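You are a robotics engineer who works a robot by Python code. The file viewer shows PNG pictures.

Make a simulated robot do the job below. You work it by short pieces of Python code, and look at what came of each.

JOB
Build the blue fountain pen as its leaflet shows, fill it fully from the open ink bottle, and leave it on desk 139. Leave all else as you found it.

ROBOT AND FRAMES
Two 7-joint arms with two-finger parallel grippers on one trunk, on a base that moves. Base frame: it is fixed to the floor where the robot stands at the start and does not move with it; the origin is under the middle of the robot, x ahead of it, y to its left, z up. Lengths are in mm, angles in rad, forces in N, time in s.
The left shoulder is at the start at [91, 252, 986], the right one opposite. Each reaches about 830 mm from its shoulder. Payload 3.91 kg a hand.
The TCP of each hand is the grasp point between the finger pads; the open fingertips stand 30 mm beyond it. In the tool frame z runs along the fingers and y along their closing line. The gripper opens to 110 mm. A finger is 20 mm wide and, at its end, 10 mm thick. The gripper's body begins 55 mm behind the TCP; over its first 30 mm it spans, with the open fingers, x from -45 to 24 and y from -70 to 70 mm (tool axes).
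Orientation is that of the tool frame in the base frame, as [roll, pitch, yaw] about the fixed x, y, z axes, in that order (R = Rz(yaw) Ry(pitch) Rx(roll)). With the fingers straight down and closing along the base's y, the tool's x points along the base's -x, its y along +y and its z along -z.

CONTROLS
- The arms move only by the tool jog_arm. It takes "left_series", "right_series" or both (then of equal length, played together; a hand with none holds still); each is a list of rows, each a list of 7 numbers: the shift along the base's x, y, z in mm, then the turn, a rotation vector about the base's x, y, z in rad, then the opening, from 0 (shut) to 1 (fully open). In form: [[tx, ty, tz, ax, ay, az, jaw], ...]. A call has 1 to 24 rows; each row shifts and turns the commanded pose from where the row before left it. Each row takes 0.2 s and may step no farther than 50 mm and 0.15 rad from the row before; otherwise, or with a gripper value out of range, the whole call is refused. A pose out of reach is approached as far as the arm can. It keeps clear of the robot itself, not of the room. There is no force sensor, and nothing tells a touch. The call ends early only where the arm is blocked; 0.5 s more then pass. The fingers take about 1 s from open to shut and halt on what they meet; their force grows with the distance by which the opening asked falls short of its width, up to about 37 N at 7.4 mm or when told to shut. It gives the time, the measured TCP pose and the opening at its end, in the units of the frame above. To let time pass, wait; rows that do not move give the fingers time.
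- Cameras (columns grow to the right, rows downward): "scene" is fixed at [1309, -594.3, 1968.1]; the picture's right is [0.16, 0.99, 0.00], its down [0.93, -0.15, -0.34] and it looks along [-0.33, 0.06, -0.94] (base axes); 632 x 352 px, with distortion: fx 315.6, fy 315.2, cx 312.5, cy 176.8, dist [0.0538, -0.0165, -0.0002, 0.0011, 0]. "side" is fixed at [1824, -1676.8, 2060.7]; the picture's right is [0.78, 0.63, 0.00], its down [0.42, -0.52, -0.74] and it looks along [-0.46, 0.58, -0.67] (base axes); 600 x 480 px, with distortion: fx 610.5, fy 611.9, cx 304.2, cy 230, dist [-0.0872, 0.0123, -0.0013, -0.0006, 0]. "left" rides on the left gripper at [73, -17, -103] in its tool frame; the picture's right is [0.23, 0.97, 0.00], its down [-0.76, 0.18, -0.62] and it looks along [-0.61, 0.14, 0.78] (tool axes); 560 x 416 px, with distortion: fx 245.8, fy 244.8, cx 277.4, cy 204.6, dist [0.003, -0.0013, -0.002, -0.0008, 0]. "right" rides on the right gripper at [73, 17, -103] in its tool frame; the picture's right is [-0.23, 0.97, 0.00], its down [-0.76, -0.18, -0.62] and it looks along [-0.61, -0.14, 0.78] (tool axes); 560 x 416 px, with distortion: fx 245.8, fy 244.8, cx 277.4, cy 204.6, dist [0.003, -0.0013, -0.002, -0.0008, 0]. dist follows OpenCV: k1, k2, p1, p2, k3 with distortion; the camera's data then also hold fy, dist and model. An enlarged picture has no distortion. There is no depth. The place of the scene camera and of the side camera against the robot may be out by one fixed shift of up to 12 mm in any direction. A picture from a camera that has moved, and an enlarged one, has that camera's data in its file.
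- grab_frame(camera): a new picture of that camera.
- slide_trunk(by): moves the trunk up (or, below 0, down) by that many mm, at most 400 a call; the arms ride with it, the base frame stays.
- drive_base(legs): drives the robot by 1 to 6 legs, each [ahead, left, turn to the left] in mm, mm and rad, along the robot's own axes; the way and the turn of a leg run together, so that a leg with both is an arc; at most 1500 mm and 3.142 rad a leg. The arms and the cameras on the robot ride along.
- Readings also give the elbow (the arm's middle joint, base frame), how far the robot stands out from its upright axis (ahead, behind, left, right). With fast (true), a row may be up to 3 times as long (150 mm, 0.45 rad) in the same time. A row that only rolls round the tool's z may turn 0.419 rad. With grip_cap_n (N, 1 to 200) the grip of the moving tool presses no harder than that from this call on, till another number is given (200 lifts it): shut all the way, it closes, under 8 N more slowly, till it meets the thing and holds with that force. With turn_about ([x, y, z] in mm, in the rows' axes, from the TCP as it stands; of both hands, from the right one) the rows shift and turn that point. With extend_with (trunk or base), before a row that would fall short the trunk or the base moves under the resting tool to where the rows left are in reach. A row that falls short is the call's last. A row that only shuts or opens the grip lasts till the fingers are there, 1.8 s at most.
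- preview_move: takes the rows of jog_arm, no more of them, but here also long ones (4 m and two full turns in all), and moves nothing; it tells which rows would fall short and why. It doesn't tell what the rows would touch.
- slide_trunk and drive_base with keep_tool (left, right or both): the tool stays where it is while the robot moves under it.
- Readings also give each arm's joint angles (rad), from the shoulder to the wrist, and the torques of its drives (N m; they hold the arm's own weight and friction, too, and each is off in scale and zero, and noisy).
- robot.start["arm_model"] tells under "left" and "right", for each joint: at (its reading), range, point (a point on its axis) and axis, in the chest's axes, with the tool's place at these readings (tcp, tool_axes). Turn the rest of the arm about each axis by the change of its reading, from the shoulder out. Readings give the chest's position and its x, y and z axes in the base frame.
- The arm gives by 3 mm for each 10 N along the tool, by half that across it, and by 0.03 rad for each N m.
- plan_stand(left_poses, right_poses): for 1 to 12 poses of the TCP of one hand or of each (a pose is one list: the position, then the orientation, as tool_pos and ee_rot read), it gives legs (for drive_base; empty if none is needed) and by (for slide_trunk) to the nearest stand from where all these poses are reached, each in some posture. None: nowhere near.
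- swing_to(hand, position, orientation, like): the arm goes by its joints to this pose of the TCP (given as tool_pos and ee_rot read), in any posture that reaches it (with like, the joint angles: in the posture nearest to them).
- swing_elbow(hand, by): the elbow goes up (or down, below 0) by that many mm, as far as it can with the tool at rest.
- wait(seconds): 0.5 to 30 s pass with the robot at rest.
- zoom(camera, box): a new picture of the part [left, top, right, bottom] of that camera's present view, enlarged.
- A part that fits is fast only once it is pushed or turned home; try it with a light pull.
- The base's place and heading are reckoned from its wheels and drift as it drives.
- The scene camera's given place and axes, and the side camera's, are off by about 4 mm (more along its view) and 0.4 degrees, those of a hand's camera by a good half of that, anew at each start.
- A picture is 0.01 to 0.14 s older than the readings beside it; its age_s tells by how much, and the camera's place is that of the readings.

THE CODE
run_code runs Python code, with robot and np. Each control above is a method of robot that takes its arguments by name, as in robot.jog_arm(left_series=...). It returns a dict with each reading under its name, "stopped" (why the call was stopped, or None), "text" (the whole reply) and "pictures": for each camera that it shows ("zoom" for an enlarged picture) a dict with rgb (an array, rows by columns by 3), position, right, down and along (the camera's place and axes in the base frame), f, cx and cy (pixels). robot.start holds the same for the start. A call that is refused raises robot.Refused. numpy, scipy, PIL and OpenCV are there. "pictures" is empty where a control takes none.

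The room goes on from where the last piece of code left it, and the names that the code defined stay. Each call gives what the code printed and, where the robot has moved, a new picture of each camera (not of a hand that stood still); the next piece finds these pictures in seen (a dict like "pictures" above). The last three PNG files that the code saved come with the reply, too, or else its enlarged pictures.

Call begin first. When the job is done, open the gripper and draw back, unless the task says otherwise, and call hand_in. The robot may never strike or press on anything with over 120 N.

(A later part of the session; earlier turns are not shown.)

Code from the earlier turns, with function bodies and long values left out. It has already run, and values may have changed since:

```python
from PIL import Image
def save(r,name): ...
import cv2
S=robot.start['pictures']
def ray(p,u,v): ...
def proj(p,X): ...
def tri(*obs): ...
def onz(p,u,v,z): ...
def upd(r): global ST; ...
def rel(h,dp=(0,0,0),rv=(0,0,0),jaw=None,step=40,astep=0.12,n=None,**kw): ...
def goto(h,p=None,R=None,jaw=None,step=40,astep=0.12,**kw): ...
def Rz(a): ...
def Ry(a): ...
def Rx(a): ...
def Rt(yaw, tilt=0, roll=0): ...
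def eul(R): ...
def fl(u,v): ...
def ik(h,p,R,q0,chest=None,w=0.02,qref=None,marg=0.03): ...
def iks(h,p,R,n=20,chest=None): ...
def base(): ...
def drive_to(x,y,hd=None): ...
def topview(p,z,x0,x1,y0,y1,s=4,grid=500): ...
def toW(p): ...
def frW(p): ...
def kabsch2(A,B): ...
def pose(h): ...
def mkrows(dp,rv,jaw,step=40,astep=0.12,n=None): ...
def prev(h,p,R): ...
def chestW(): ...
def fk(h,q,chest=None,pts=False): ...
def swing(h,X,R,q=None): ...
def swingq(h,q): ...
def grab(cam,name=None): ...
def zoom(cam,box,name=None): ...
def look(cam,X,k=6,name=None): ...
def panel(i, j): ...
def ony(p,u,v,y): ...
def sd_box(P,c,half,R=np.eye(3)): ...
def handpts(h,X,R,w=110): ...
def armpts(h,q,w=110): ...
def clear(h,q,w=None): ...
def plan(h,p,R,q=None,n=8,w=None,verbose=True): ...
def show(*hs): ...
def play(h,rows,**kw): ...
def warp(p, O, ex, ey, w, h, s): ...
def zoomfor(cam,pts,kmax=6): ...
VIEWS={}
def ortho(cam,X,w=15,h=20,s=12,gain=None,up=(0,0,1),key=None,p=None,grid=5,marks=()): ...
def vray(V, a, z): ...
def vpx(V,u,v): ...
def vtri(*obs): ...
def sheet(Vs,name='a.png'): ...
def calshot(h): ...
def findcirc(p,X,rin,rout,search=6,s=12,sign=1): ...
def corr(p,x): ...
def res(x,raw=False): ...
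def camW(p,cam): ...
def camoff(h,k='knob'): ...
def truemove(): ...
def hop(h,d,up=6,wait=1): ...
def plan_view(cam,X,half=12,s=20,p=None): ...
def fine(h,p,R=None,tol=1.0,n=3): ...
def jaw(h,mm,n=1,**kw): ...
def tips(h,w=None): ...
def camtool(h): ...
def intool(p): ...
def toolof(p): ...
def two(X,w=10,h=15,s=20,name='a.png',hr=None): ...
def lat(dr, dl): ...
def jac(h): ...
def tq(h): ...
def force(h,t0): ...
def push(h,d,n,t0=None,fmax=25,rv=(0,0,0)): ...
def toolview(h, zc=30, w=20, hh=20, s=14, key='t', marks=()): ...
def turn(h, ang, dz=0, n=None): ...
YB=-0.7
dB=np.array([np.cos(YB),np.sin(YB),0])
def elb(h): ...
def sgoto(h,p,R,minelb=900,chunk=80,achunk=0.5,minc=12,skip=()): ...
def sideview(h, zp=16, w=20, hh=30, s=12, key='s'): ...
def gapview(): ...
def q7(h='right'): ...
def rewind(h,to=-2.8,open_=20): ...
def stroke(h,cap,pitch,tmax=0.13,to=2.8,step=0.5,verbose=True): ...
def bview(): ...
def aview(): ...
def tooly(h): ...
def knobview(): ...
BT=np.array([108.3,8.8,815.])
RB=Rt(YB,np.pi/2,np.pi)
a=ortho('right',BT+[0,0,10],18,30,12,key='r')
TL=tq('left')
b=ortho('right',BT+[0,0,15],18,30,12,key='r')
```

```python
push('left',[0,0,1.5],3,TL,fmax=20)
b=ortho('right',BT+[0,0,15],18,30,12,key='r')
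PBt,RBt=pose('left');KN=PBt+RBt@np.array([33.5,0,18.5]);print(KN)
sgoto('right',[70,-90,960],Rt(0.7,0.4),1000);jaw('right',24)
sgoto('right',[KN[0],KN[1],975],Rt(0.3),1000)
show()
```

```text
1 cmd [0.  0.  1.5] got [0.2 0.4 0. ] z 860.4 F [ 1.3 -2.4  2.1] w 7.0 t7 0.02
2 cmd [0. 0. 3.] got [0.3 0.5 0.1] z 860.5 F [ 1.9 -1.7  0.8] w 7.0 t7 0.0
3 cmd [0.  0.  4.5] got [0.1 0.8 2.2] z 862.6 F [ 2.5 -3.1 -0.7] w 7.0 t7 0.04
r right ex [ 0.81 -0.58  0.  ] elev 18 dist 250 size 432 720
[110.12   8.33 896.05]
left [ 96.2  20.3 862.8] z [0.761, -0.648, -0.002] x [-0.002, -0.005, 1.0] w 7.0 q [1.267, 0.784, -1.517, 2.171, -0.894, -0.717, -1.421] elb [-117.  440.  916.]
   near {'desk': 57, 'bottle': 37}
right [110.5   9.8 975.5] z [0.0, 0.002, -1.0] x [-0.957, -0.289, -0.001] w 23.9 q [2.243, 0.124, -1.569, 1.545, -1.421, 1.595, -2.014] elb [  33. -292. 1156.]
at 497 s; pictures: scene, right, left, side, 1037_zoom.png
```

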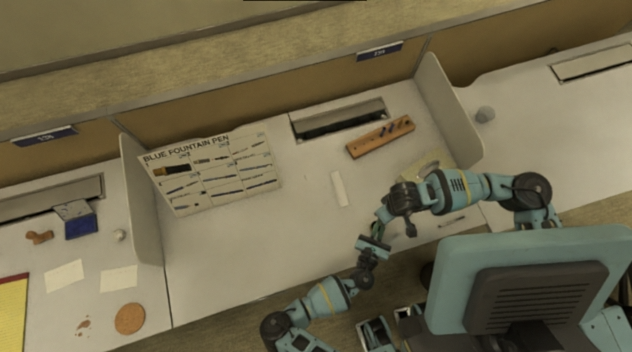

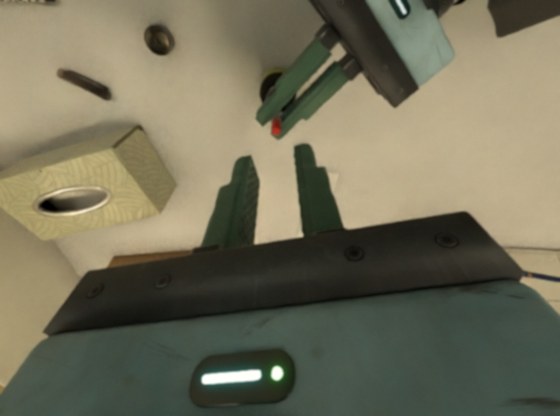

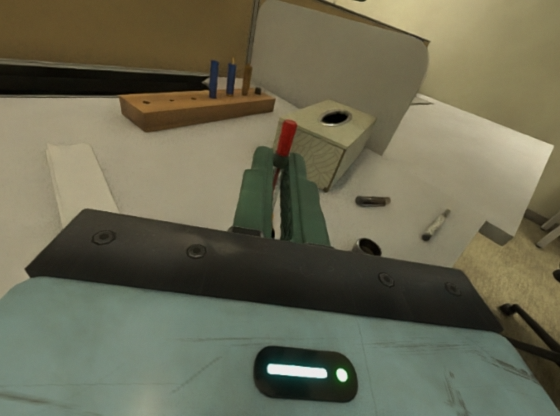

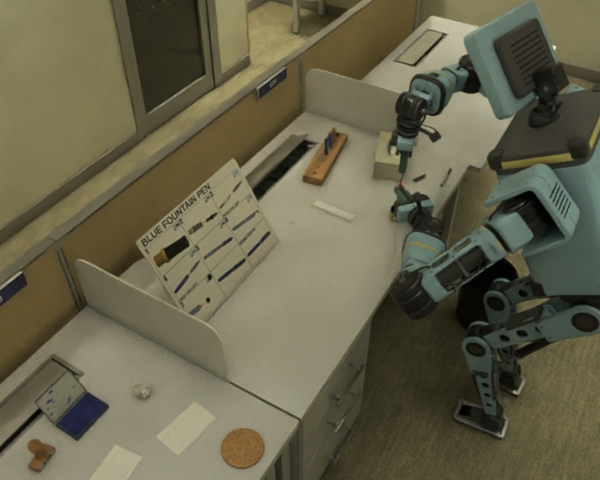

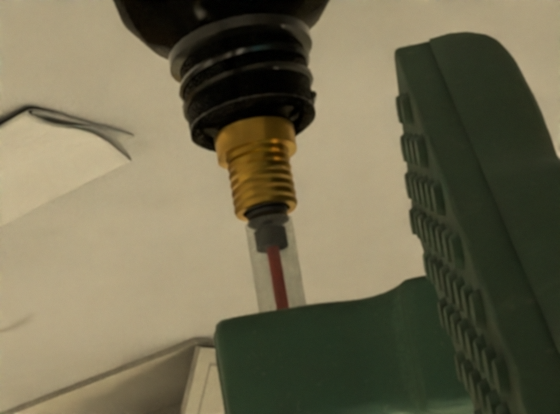

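```python
print(fine('right',[KN[0],KN[1],930],Rt(0.87)))
print(fine('right',[KN[0],KN[1],916],Rt(0.87)))
a=toolview('right',30,14,22,14);c=sideview('left',18,25,40,8)
turn('right',1.57)
b=toolview('right',30,14,22,14);d=sideview('left',18,25,40,8);sheet([a,c,b,d]);show('right')
```

```text
[ 0.21  0.16 -1.8 ]
[-0.72 -0.29 -0.1 ]
sideview right dir in W [-0.65 -0.76 -0.01]
sideview right dir in W [-0.65 -0.76 -0.01]
right [108.9   8.5 916.3] z [0.006, -0.004, -1.0] x [-0.761, 0.649, -0.007] w 23.9 q [2.189, 0.126, -1.656, 1.571, -1.482, 1.499, -1.0] elb [  38. -290. 1127.]
at 504 s; pictures: scene, right, side, a.png
```

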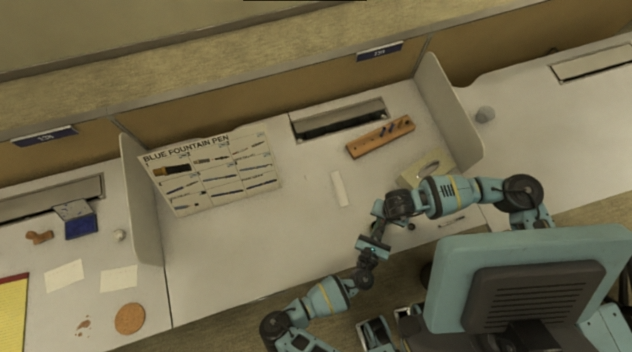

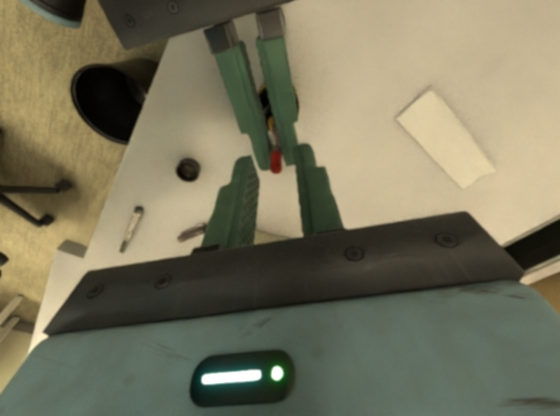

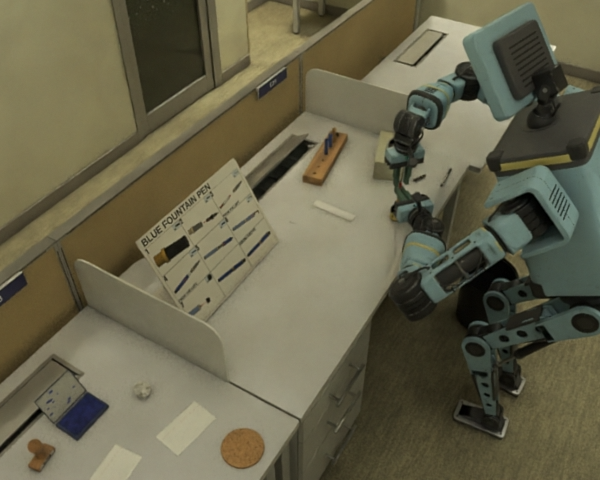

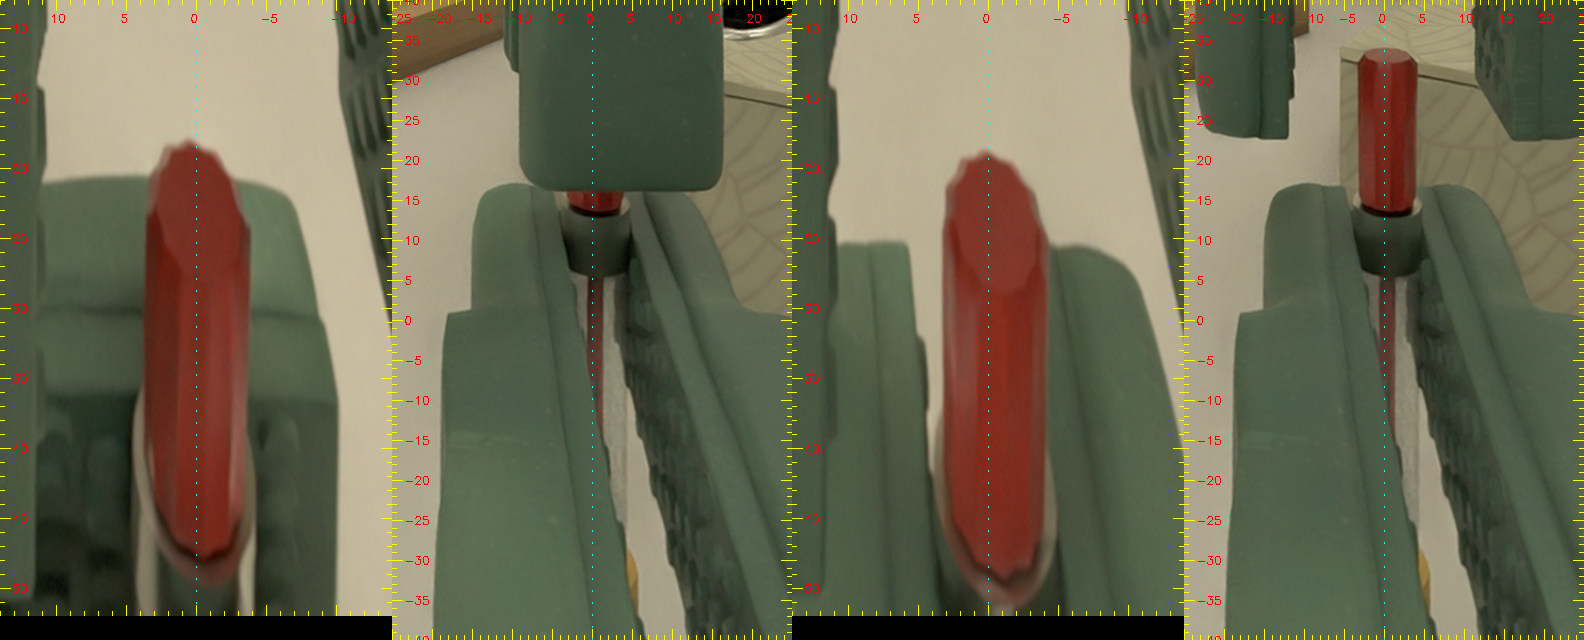

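```python
rel('right',[0,0,-3],n=2)
turn('right',2.1-q7())
def pview(): return toolview('right',65,8,35,12)['im']
vs=[pview()]
turn('right',-2.75-q7())
jaw('right',13)
stroke('right',10,0,tmax=0.2,to=2.1,step=0.8)
vs.append(pview());vs.append(sideview('left',18,8,35,12)['im']);sheet(vs)
```

```text
w 6.4 t7 [np.float64(-0.01), np.float64(-0.08), np.float64(-0.12), np.float64(-0.09), np.float64(-0.08), np.float64(-0.1)] q7 2.051 F [ 0.12  0.21 -0.77] [110.28   9.4  914.1 ]
sideview right dir in W [-0.65 -0.76 -0.01]
at 528 s; pictures: scene, right, left, side, a.png
```

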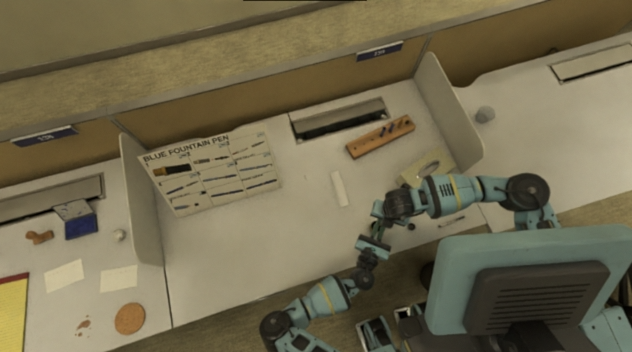

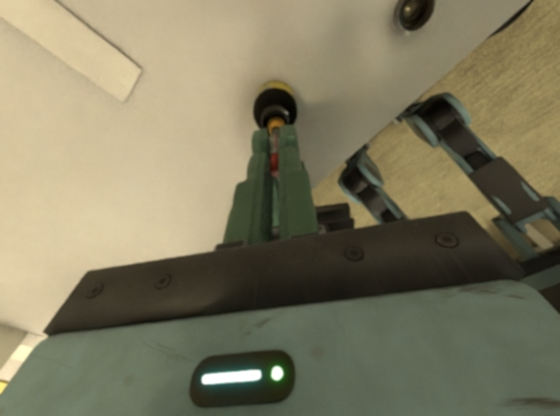

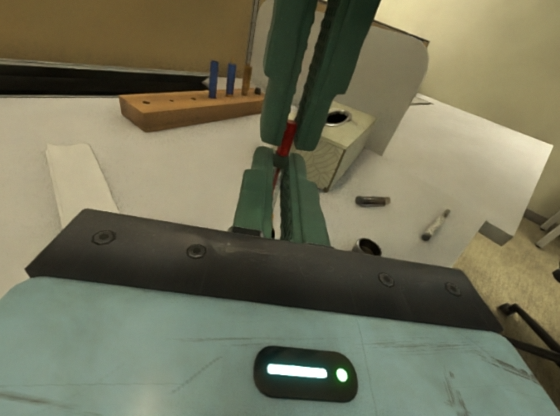

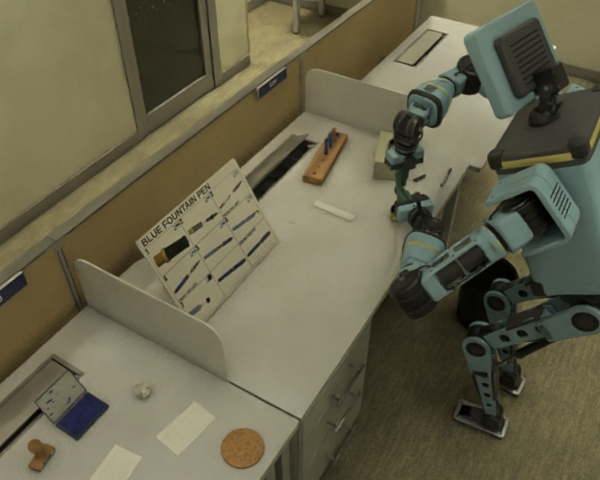

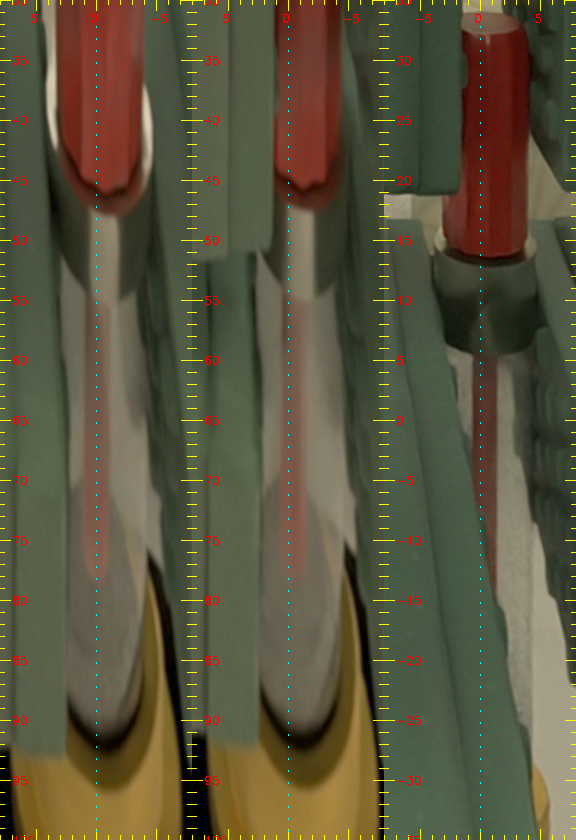

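```python
log=[];vs=[]
for i in range(6):
    turn('right',-0.8);log.append(float(tq('right')[6]))
print(log,q7())
vs.append(sideview('left',18,8,35,12)['im'])
jaw('right',20);turn('right',2.1-q7())
vs.append(pview());vs.append(sideview('left',18,8,35,12)['im']);sheet(vs)
```

```text
[-0.08, -0.03, -0.07, -0.06, -0.04, -0.08] -2.747
sideview right dir in W [-0.65 -0.76 -0.  ]
sideview right dir in W [-0.65 -0.76 -0.01]
at 546 s; pictures: scene, right, left, side, a.png
```

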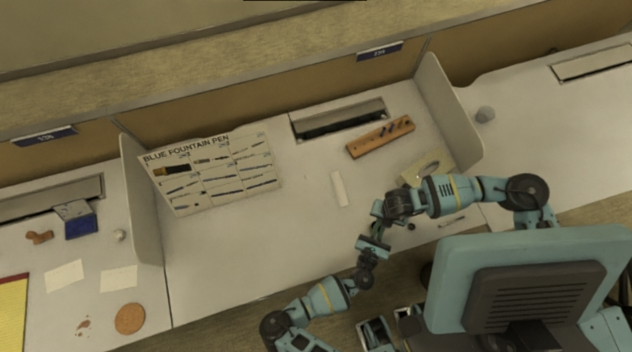

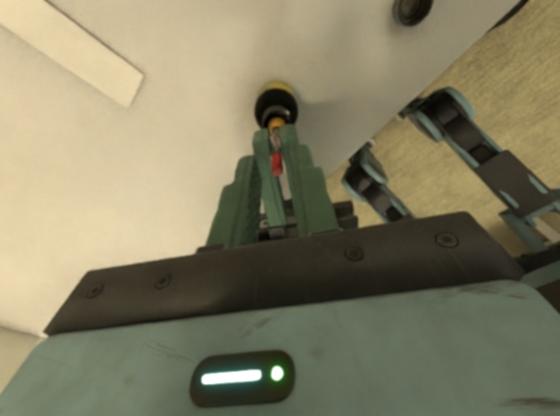

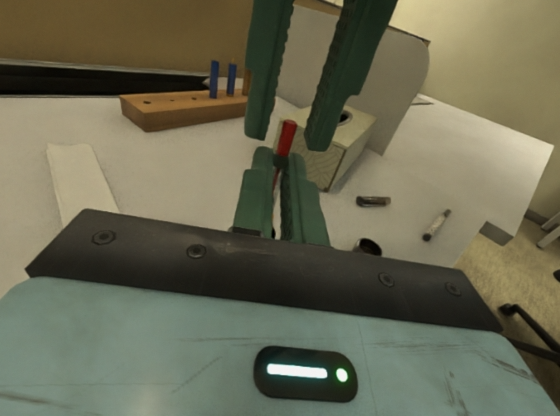

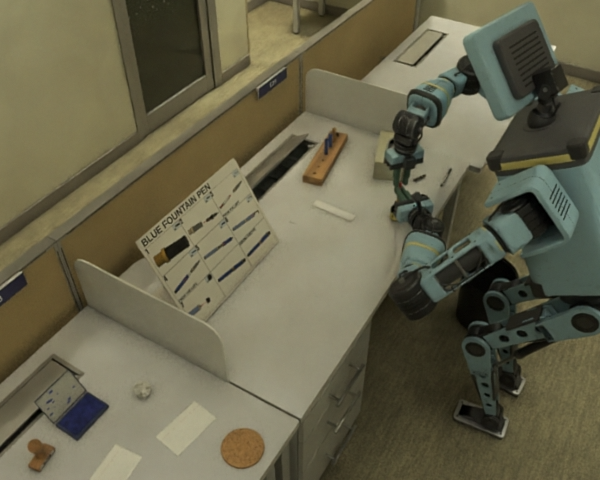

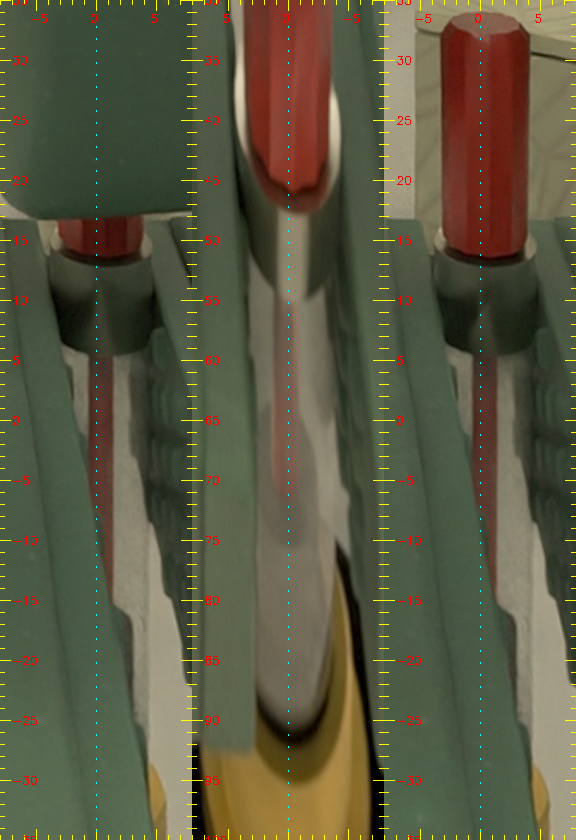

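```python
def ccw(cap=10,a=5.5):
    turn('right',2.75-q7());jaw('right',13);jaw('right',0,grip_cap_n=cap);log=[]
    for i in range(7):
        turn('right',-a/7);log.append(float(tq('right')[6]))
    jaw('right',20);print(log,q7())
def bv(): return sideview('left',18,8,26,18)['im']
vs=[bv()]
ccw();vs.append(bv());sheet(vs)
```

```text
sideview right dir in W [-0.65 -0.76 -0.01]
[-0.08, -0.08, -0.04, -0.01, -0.05, -0.09, -0.12] -2.724
sideview right dir in W [-0.65 -0.76 -0.  ]
at 561 s; pictures: scene, right, side, a.png
```

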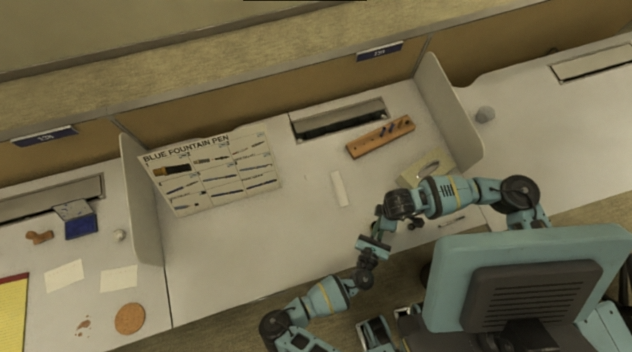

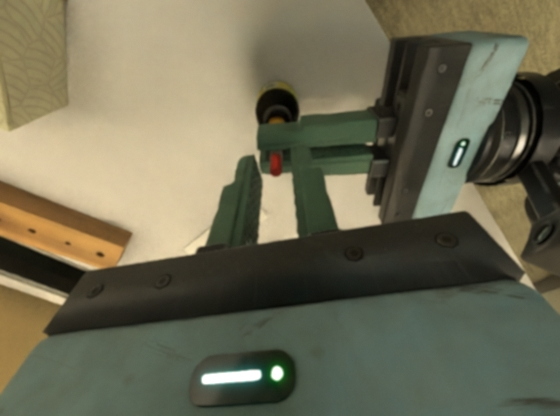

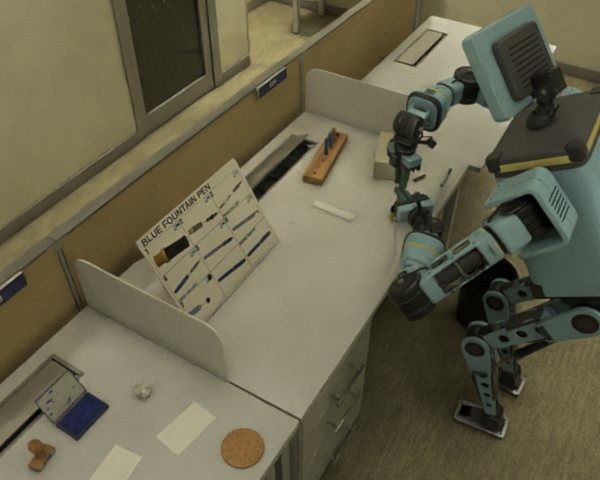

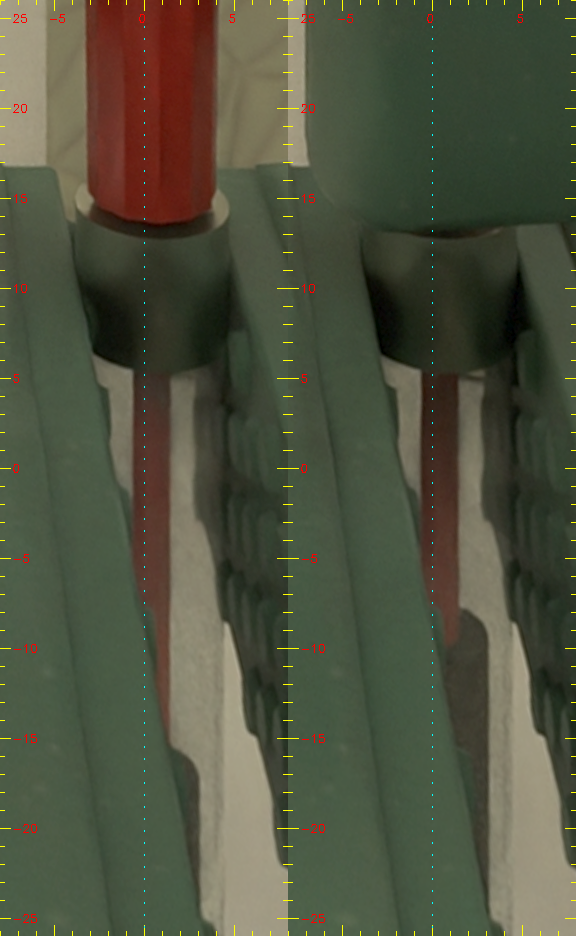

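```python
vs=[]
for i in range(3):
    ccw();vs.append(bv())
sheet(vs);show()
```

```text
[-0.07, 0.02, -0.04, -0.03, -0.09, -0.07, -0.05] -2.758
sideview right dir in W [-0.65 -0.76 -0.01]
[-0.08, -0.15, -0.06, -0.12, -0.06, -0.07, -0.12] -2.745
sideview right dir in W [-0.65 -0.76 -0.  ]
[-0.11, -0.13, -0.04, -0.09, -0.12, -0.08, -0.08] -2.749
sideview right dir in W [-0.65 -0.76 -0.  ]
left [ 96.3  20.4 862.4] z [0.763, -0.646, -0.002] x [-0.002, -0.005, 1.0] w 7.0 q [1.299, 0.791, -1.515, 2.201, -0.852, -0.73, -1.452] elb [-114.  443.  910.]
   near {'desk': 58, 'bottle': 38}
right [109.6  10.1 913.1] z [-0.007, 0.004, -1.0] x [-0.505, -0.863, 0.0] w 20.2 q [2.15, 0.131, -1.592, 1.569, -1.517, 1.553, -2.749] elb [  37. -293. 1106.]
at 627 s; pictures: scene, side, a.png
```

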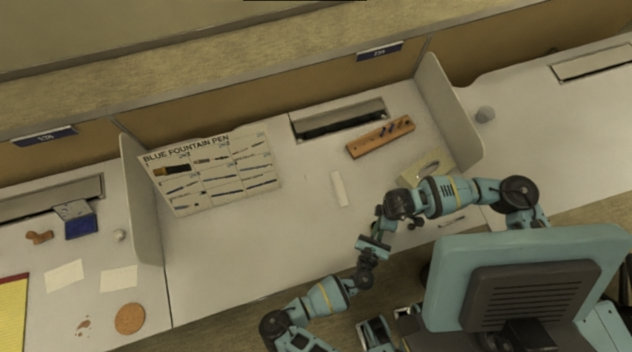

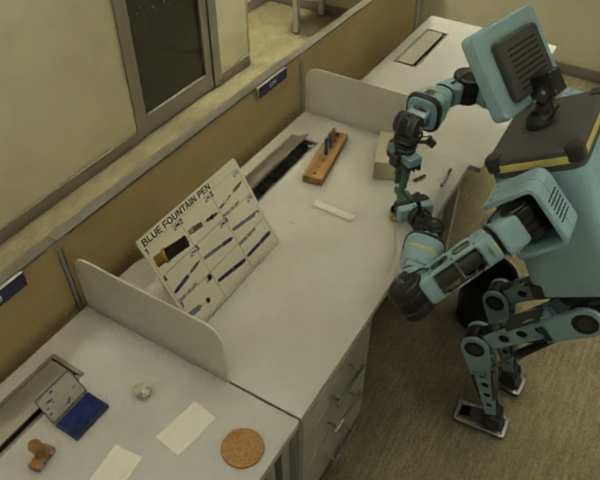

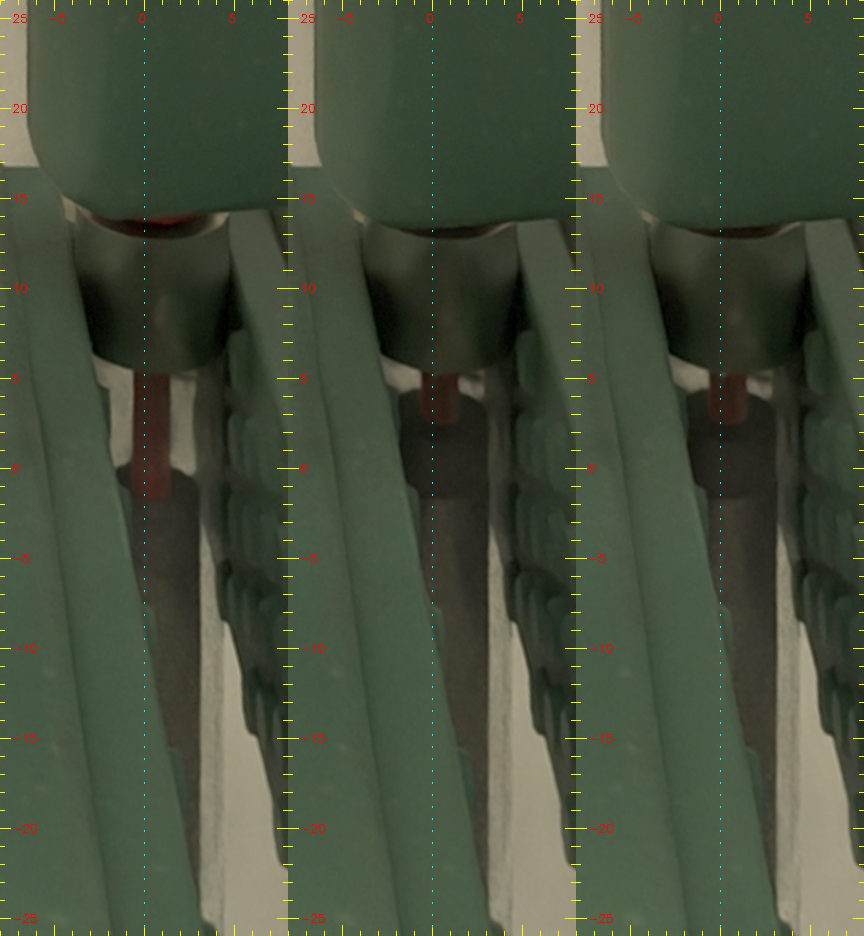

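```python
turn('right',-1.2-q7());jaw('right',13);jaw('right',0,grip_cap_n=18)
turn('right',-1.2);jaw('right',24);vs=[bv()]
rel('right',[0,0,55],step=15)
sgoto('right',[70,-90,965],Rt(0.7,0.4),1000);jaw('right',60)
sgoto('right',[55,-90,905],Rt(0.95,0.72),1000)
vs.append(ortho('right',BT+[0,0,25],14,30,14,key='r'))
rel('left',[0,0,50],step=5)
upd(robot.wait(seconds=5))
vs.append(ortho('right',BT+[0,0,35],14,33,14,key='r'));sheet(vs)
```

```text
sideview right dir in W [-0.64 -0.76 -0.  ]
r right ex [ 0.81 -0.58  0.  ] elev 21 dist 256 size 392 840
r right ex [ 0.81 -0.58  0.  ] elev 19 dist 253 size 392 924
at 647 s; pictures: scene, right, left, side, a.png
```

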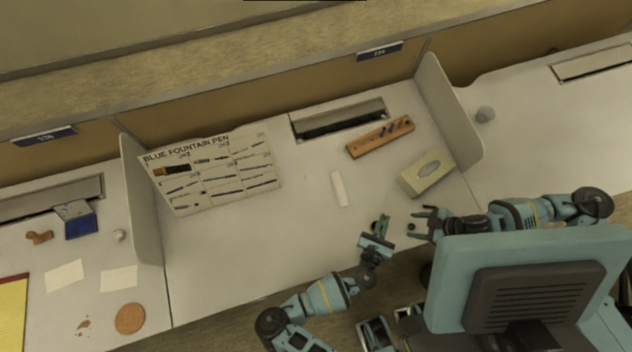

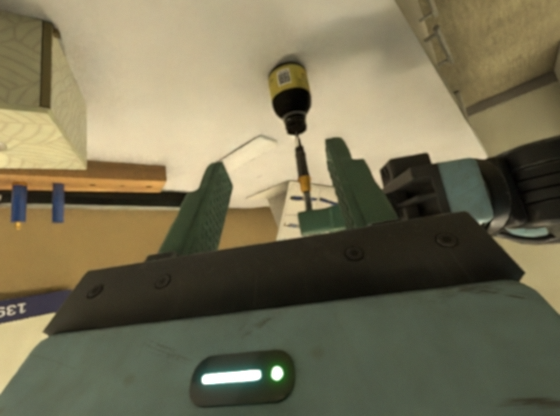

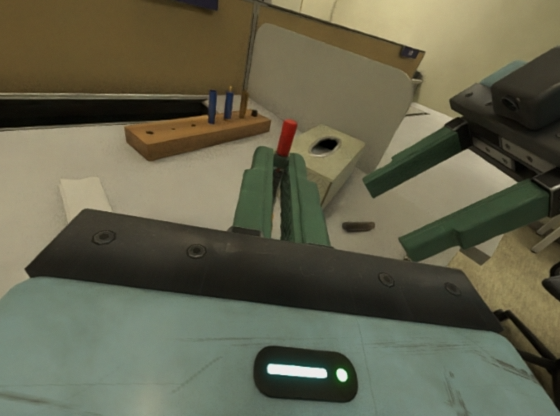

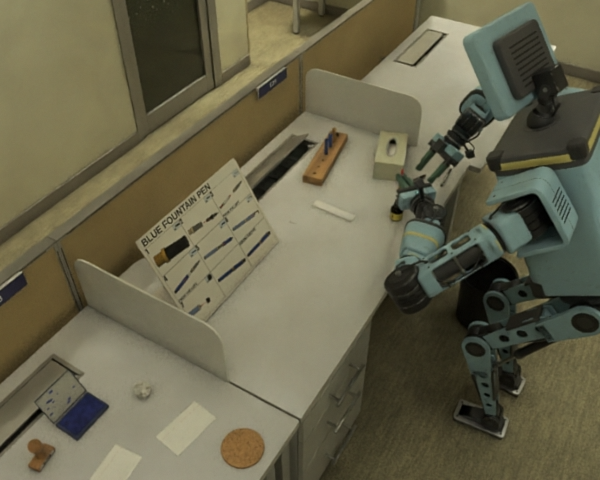

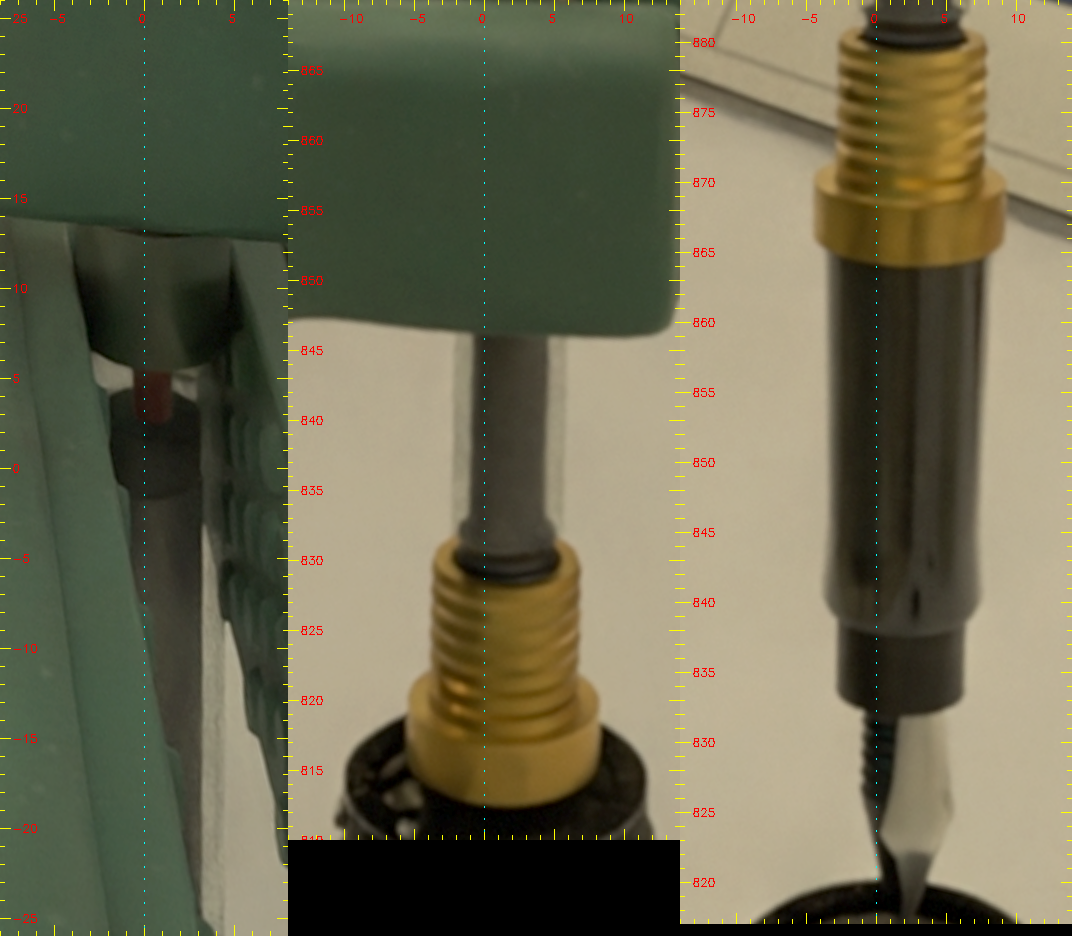

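```python
rel('left',[0,0,65],step=12)
sgoto('right',[120,-150,1000],Rt(0.5,0.3),1000);sgoto('right',[190,-170,1080],Rt(0.17),1000)
sgoto('left',[140,40,980],RB,950)
upd(robot.drive_base(legs=[[206,0,0]]));print(toW([*base()[:2],0]),base()[2]+3.087)
H=np.array([350,-20,930.])
sgoto('left',H-dB*18.5+[0,0,25],RB,950)
sgoto('left',H-dB*18.5+[0,0,20],Rt(YB,np.pi/2,np.pi/2),930) and sgoto('left',H-dB*18.5,Rt(YB,np.pi/2,0),930)
fine('left',H-dB*18.5,Rt(YB,np.pi/2,0))
show()
```

```text
STOPPED: stopped in leg 1: the robot was blocked (the scanner: something stands in the base's way); the commanded pose is now the measured one
[-202.14  -26.41    0.  ] -0.0040000000000000036
left [334.5 -10.3 931.2] z [0.763, -0.646, -0.0] x [-0.001, -0.0, -1.0] w 7.3 q [1.639, 0.681, -1.588, 2.073, -0.565, -0.724, 1.71] elb [117. 410. 975.]
right [ 351.4 -172.1 1080.2] z [0.005, -0.003, -1.0] x [-0.985, -0.172, -0.004] w 60.0 q [2.407, 0.466, -1.513, 1.419, -1.325, 1.805, -2.327] elb [ 164. -404. 1192.]
at 676 s; pictures: scene, right, left, side
```

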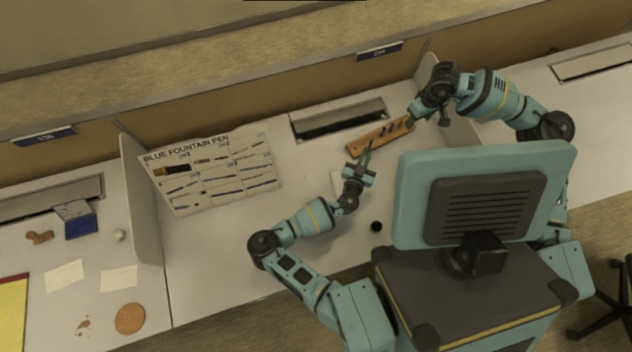

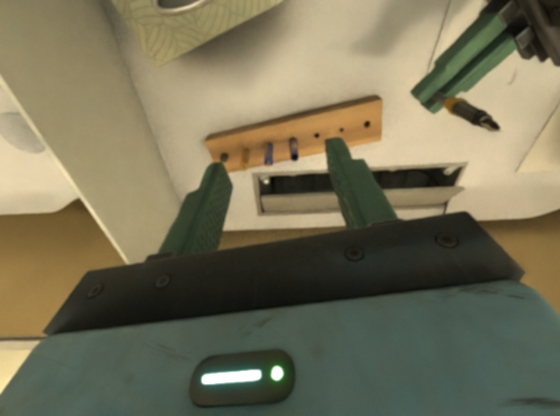

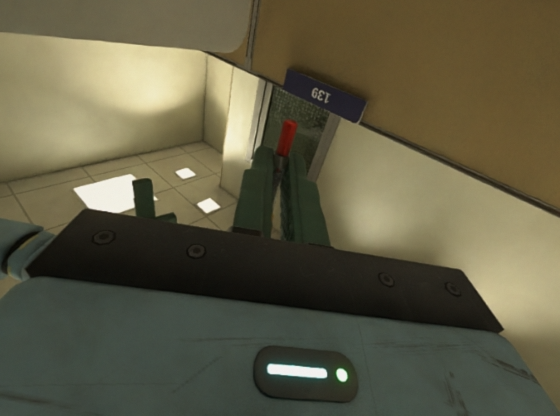

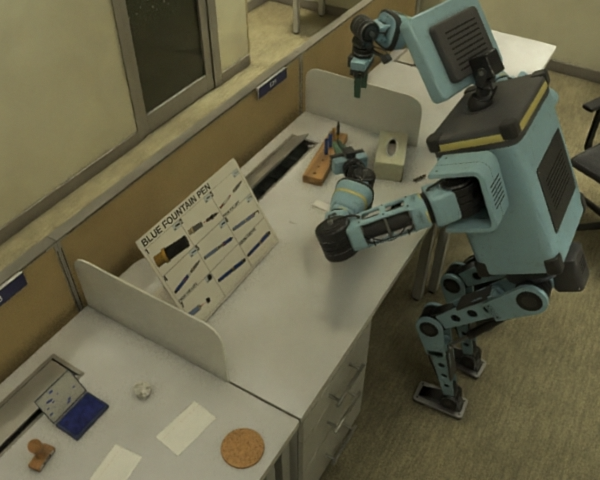

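```python
for p in([456,-151,875],[456,-151,990],[463,-193,960],[478,-276,812],[478,-276,930],[471,-234,865]):
    q=plan('right',p,Rt(0.17),w=22)
a=grab('side')['rgb'];b=S['side']['rgb']
a2=grab('scene')['rgb'];b2=S['scene']['rgb']
Image.fromarray(np.hstack([cv2.resize(x[230:350,430:550],None,fx=4,fy=4) for x in(b,a)])).save('a.png')
sheet([sideview('left',18,10,40,10)],'b.png')
```

```text
right plan q [2.08, 0.21, -1.65, 0.89, -1.53, 1.49, -2.63] err 0 elb [ 199. -321. 1087.] {'parts': -7}
right plan q [2.25, 0.19, -1.6, 0.84, -1.46, 1.67, -2.65] err 0 elb [ 196. -314. 1145.] {}
right plan q [2.21, 0.28, -1.61, 0.88, -1.48, 1.63, -2.71] err 0 elb [ 194. -343. 1130.] {}
right plan q [1.98, 0.35, -1.66, 0.75, -1.55, 1.4, -2.91] err 0 elb [ 188. -367. 1054.] {'desk': 31, 'divider': 31, 'rack': 4, 'parts': 3}
right plan q [2.16, 0.38, -1.63, 0.82, -1.51, 1.59, -2.88] err 0 elb [ 187. -378. 1113.] {'divider': 54, 'parts': 48}
right plan q [2.06, 0.33, -1.65, 0.86, -1.54, 1.48, -2.79] err 0 elb [ 191. -362. 1082.] {'rack': 57, 'parts': -8}
sideview right dir in W [-0.64 -0.77 -0.  ]
at 676 s; pictures: a.png, b.png
```

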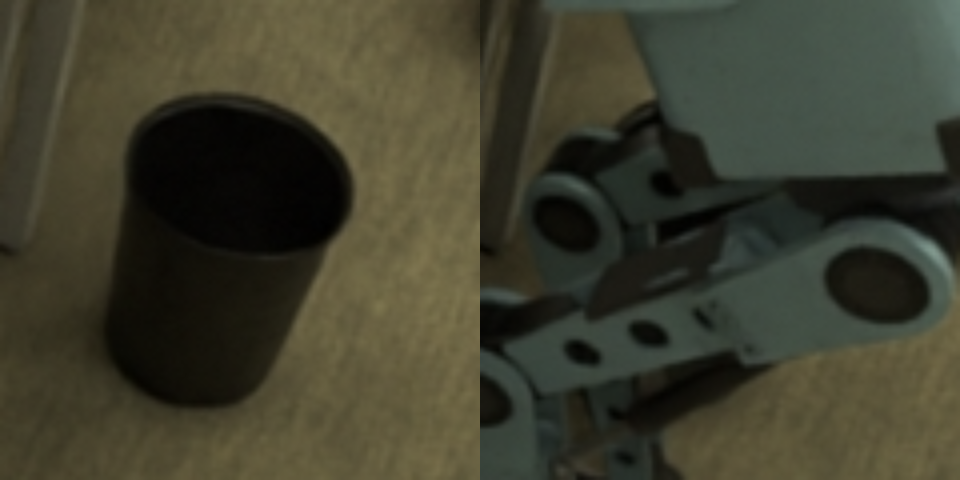

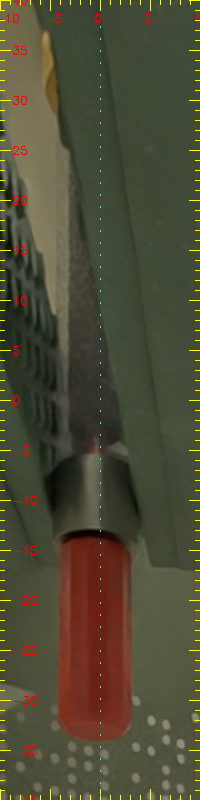

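```python
jaw('right',24)
PBt,RBt=pose('left');PEN=PBt+RBt@np.array([0,0,18.5]);print(PEN)
goto('right',[PEN[0],PEN[1],1078],Rt(0.3));fine('right',[PEN[0],PEN[1],1078],Rt(0.3))
print(fine('right',[PEN[0],PEN[1],1012],Rt(0.3)))
a=toolview('right',20,14,35,10);y1=tooly('right')
turn('right',1.57)
b=toolview('right',20,14,35,10);y2=tooly('right');sheet([a,b]);show('right')
```

```text
[349.04 -21.86 931.4 ]
[ 0.89  0.04 -0.3 ]
right [ 349.9  -22.2 1011. ] z [-0.004, -0.004, -1.0] x [-0.293, 0.956, -0.003] w 24.3 q [2.363, 0.103, -1.646, 1.232, -1.306, 1.62, -0.745] elb [ 191. -283. 1182.]
at 685 s; pictures: scene, right, left, side, a.png
```

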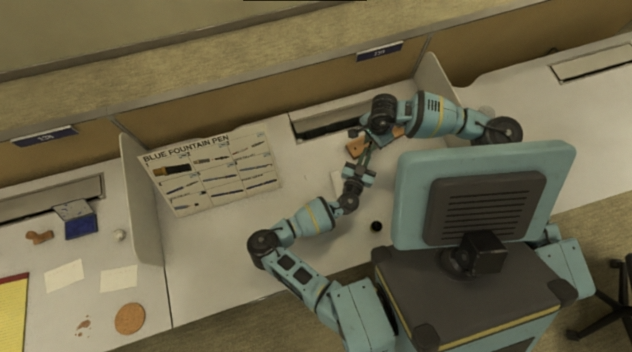

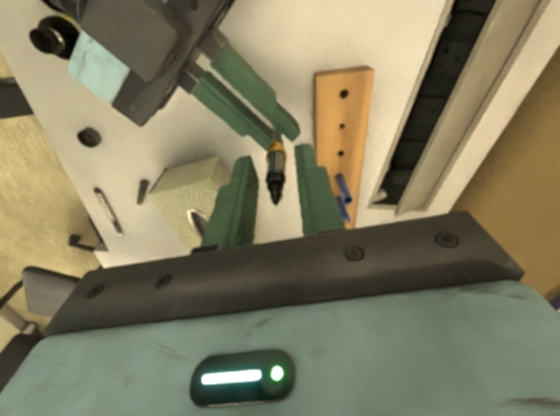

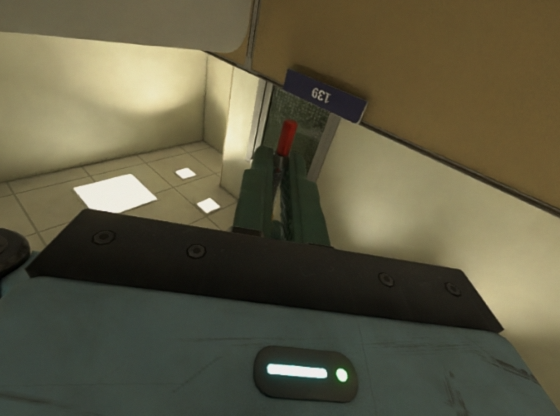

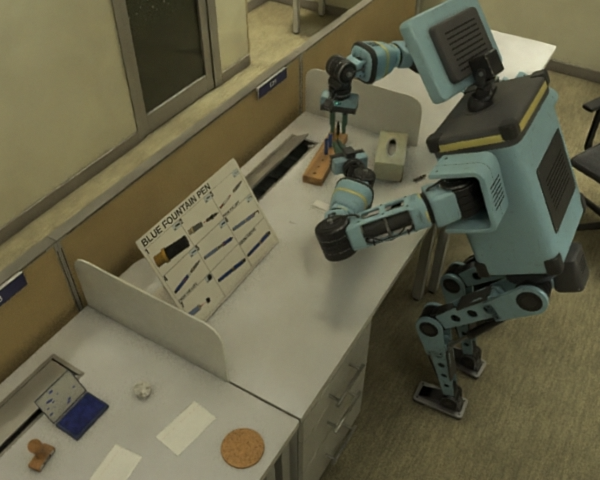

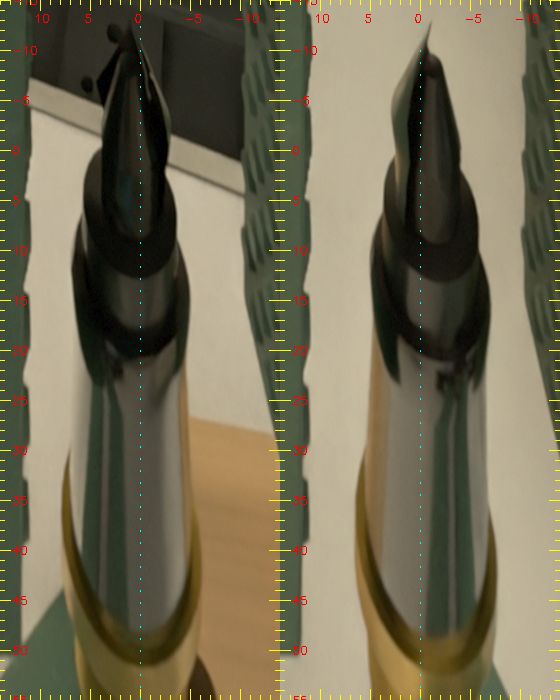

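```python
rel('right',1.0*y1+[0,0,-1.5])
jaw('right',16);print(jaw('right',0,grip_cap_n=30))
a=toolview('right',35,12,45,8)
jaw('left',30)
rel('left',-dB*65,step=15)
b=toolview('right',70,12,50,8)
PA=pose('right')[0]
c=ortho('left',PA-[0,0,75],14,45,9,key='l')
turn('right',-1.57)
d=ortho('left',PA-[0,0,75],14,45,9,key='l')
sheet([a,b,c,d]);show()
```

```text
10.5
l left ex [-0.57 -0.82  0.  ] elev -23 dist 205 size 252 810
l left ex [-0.57 -0.82  0.  ] elev -23 dist 205 size 252 810
left [286.3  32.1 931.1] z [0.765, -0.644, 0.002] x [0.001, -0.001, -1.0] w 30.2 q [1.588, 0.853, -1.613, 2.271, -0.642, -0.761, 1.721] elb [ 78. 454. 977.]
right [ 349.   -20.2 1009.6] z [0.001, 0.002, -1.0] x [-0.955, -0.297, -0.002] w 10.5 q [2.29, 0.108, -1.536, 1.243, -1.407, 1.681, -2.299] elb [ 195. -285. 1161.]
at 692 s; pictures: scene, right, left, side, a.png
```

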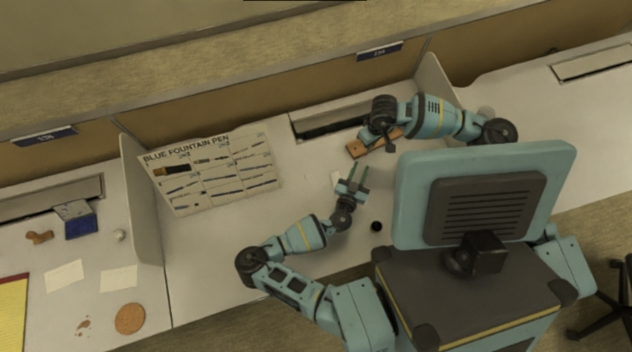

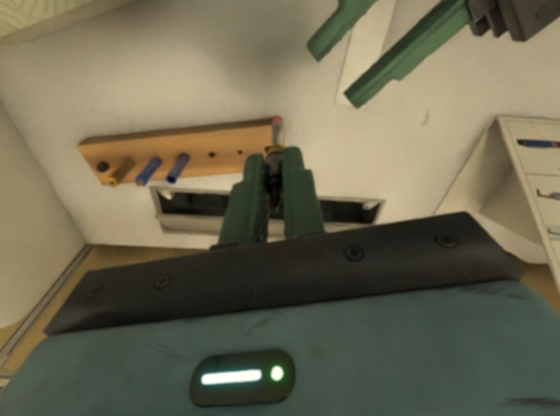

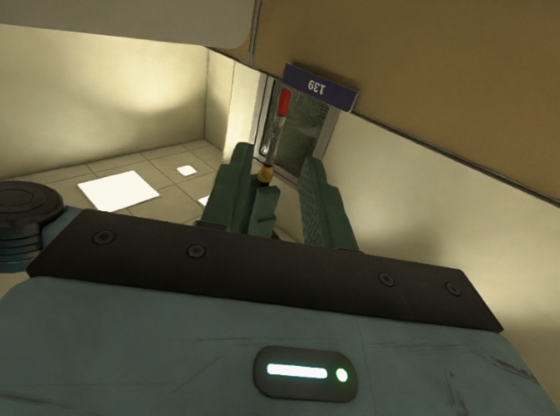

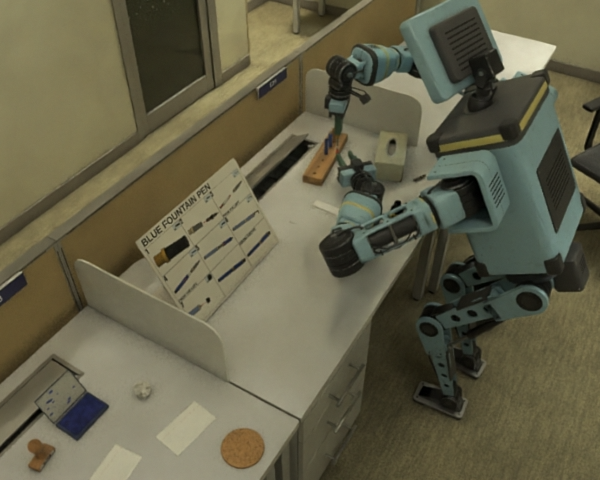

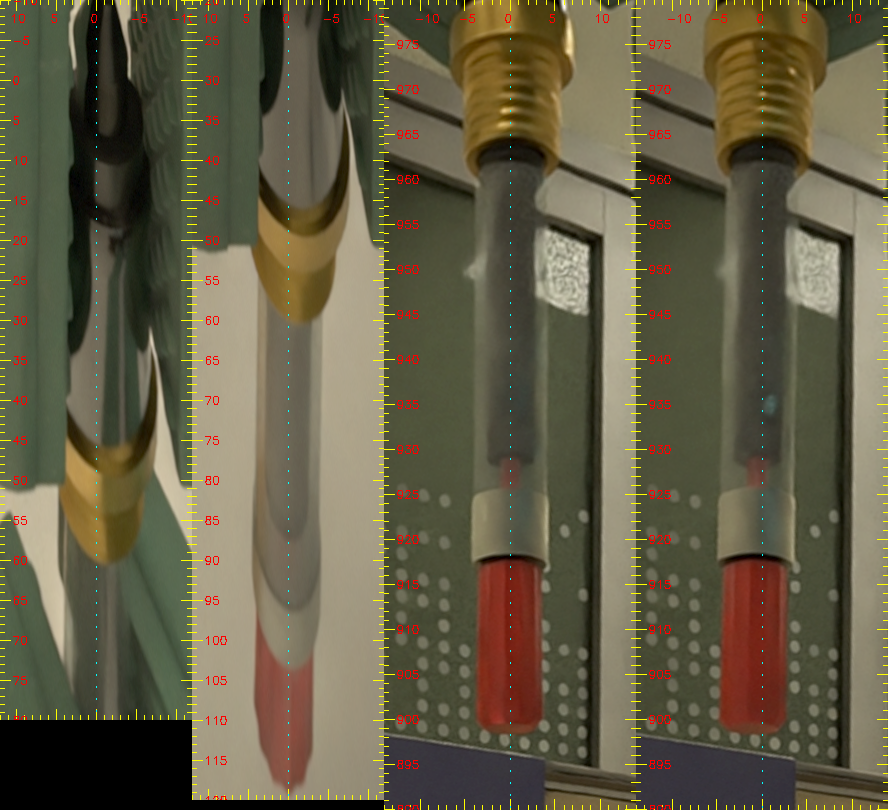

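```python
BAR=np.array([456.3,-151.3,840.4])
goto('right',[BAR[0],BAR[1],1000],Rt(0.35));fine('right',[BAR[0],BAR[1]+0.5,968],Rt(0.35))
PL=pose('left')[0]
sgoto('left',PL,Rt(YB,np.pi/2,np.pi/2),930) and sgoto('left',PL,RB,930)
YO=-0.95;dO=np.array([np.cos(YO),np.sin(YO),0])
sgoto('left',BAR-dO*135+[0,0,10],Rt(YO,1.47,np.pi),930);jaw('left',60);show()
two(BAR+[0,0,8],14,22,16);
```

```text
left [379.1 -41.  850. ] z [0.573, -0.814, -0.096] x [0.056, -0.078, 0.995] w 60.1 q [1.915, 0.483, -2.053, 1.66, -1.136, -0.538, -0.565] elb [ 168.  356. 1029.]
   near {'desk': 57}
right [ 456.1 -148.1  967.7] z [-0.001, 0.0, -1.0] x [-0.939, -0.343, 0.001] w 10.5 q [2.21, 0.194, -1.613, 0.86, -1.47, 1.632, -2.826] elb [ 199. -316. 1137.]
r right ex [ 0.11 -0.99  0.  ] elev 71 dist 237 size 448 704
l left ex [-0.86 -0.51  0.  ] elev 20 dist 248 size 448 704
at 708 s; pictures: scene, right, left, side, a.png
```

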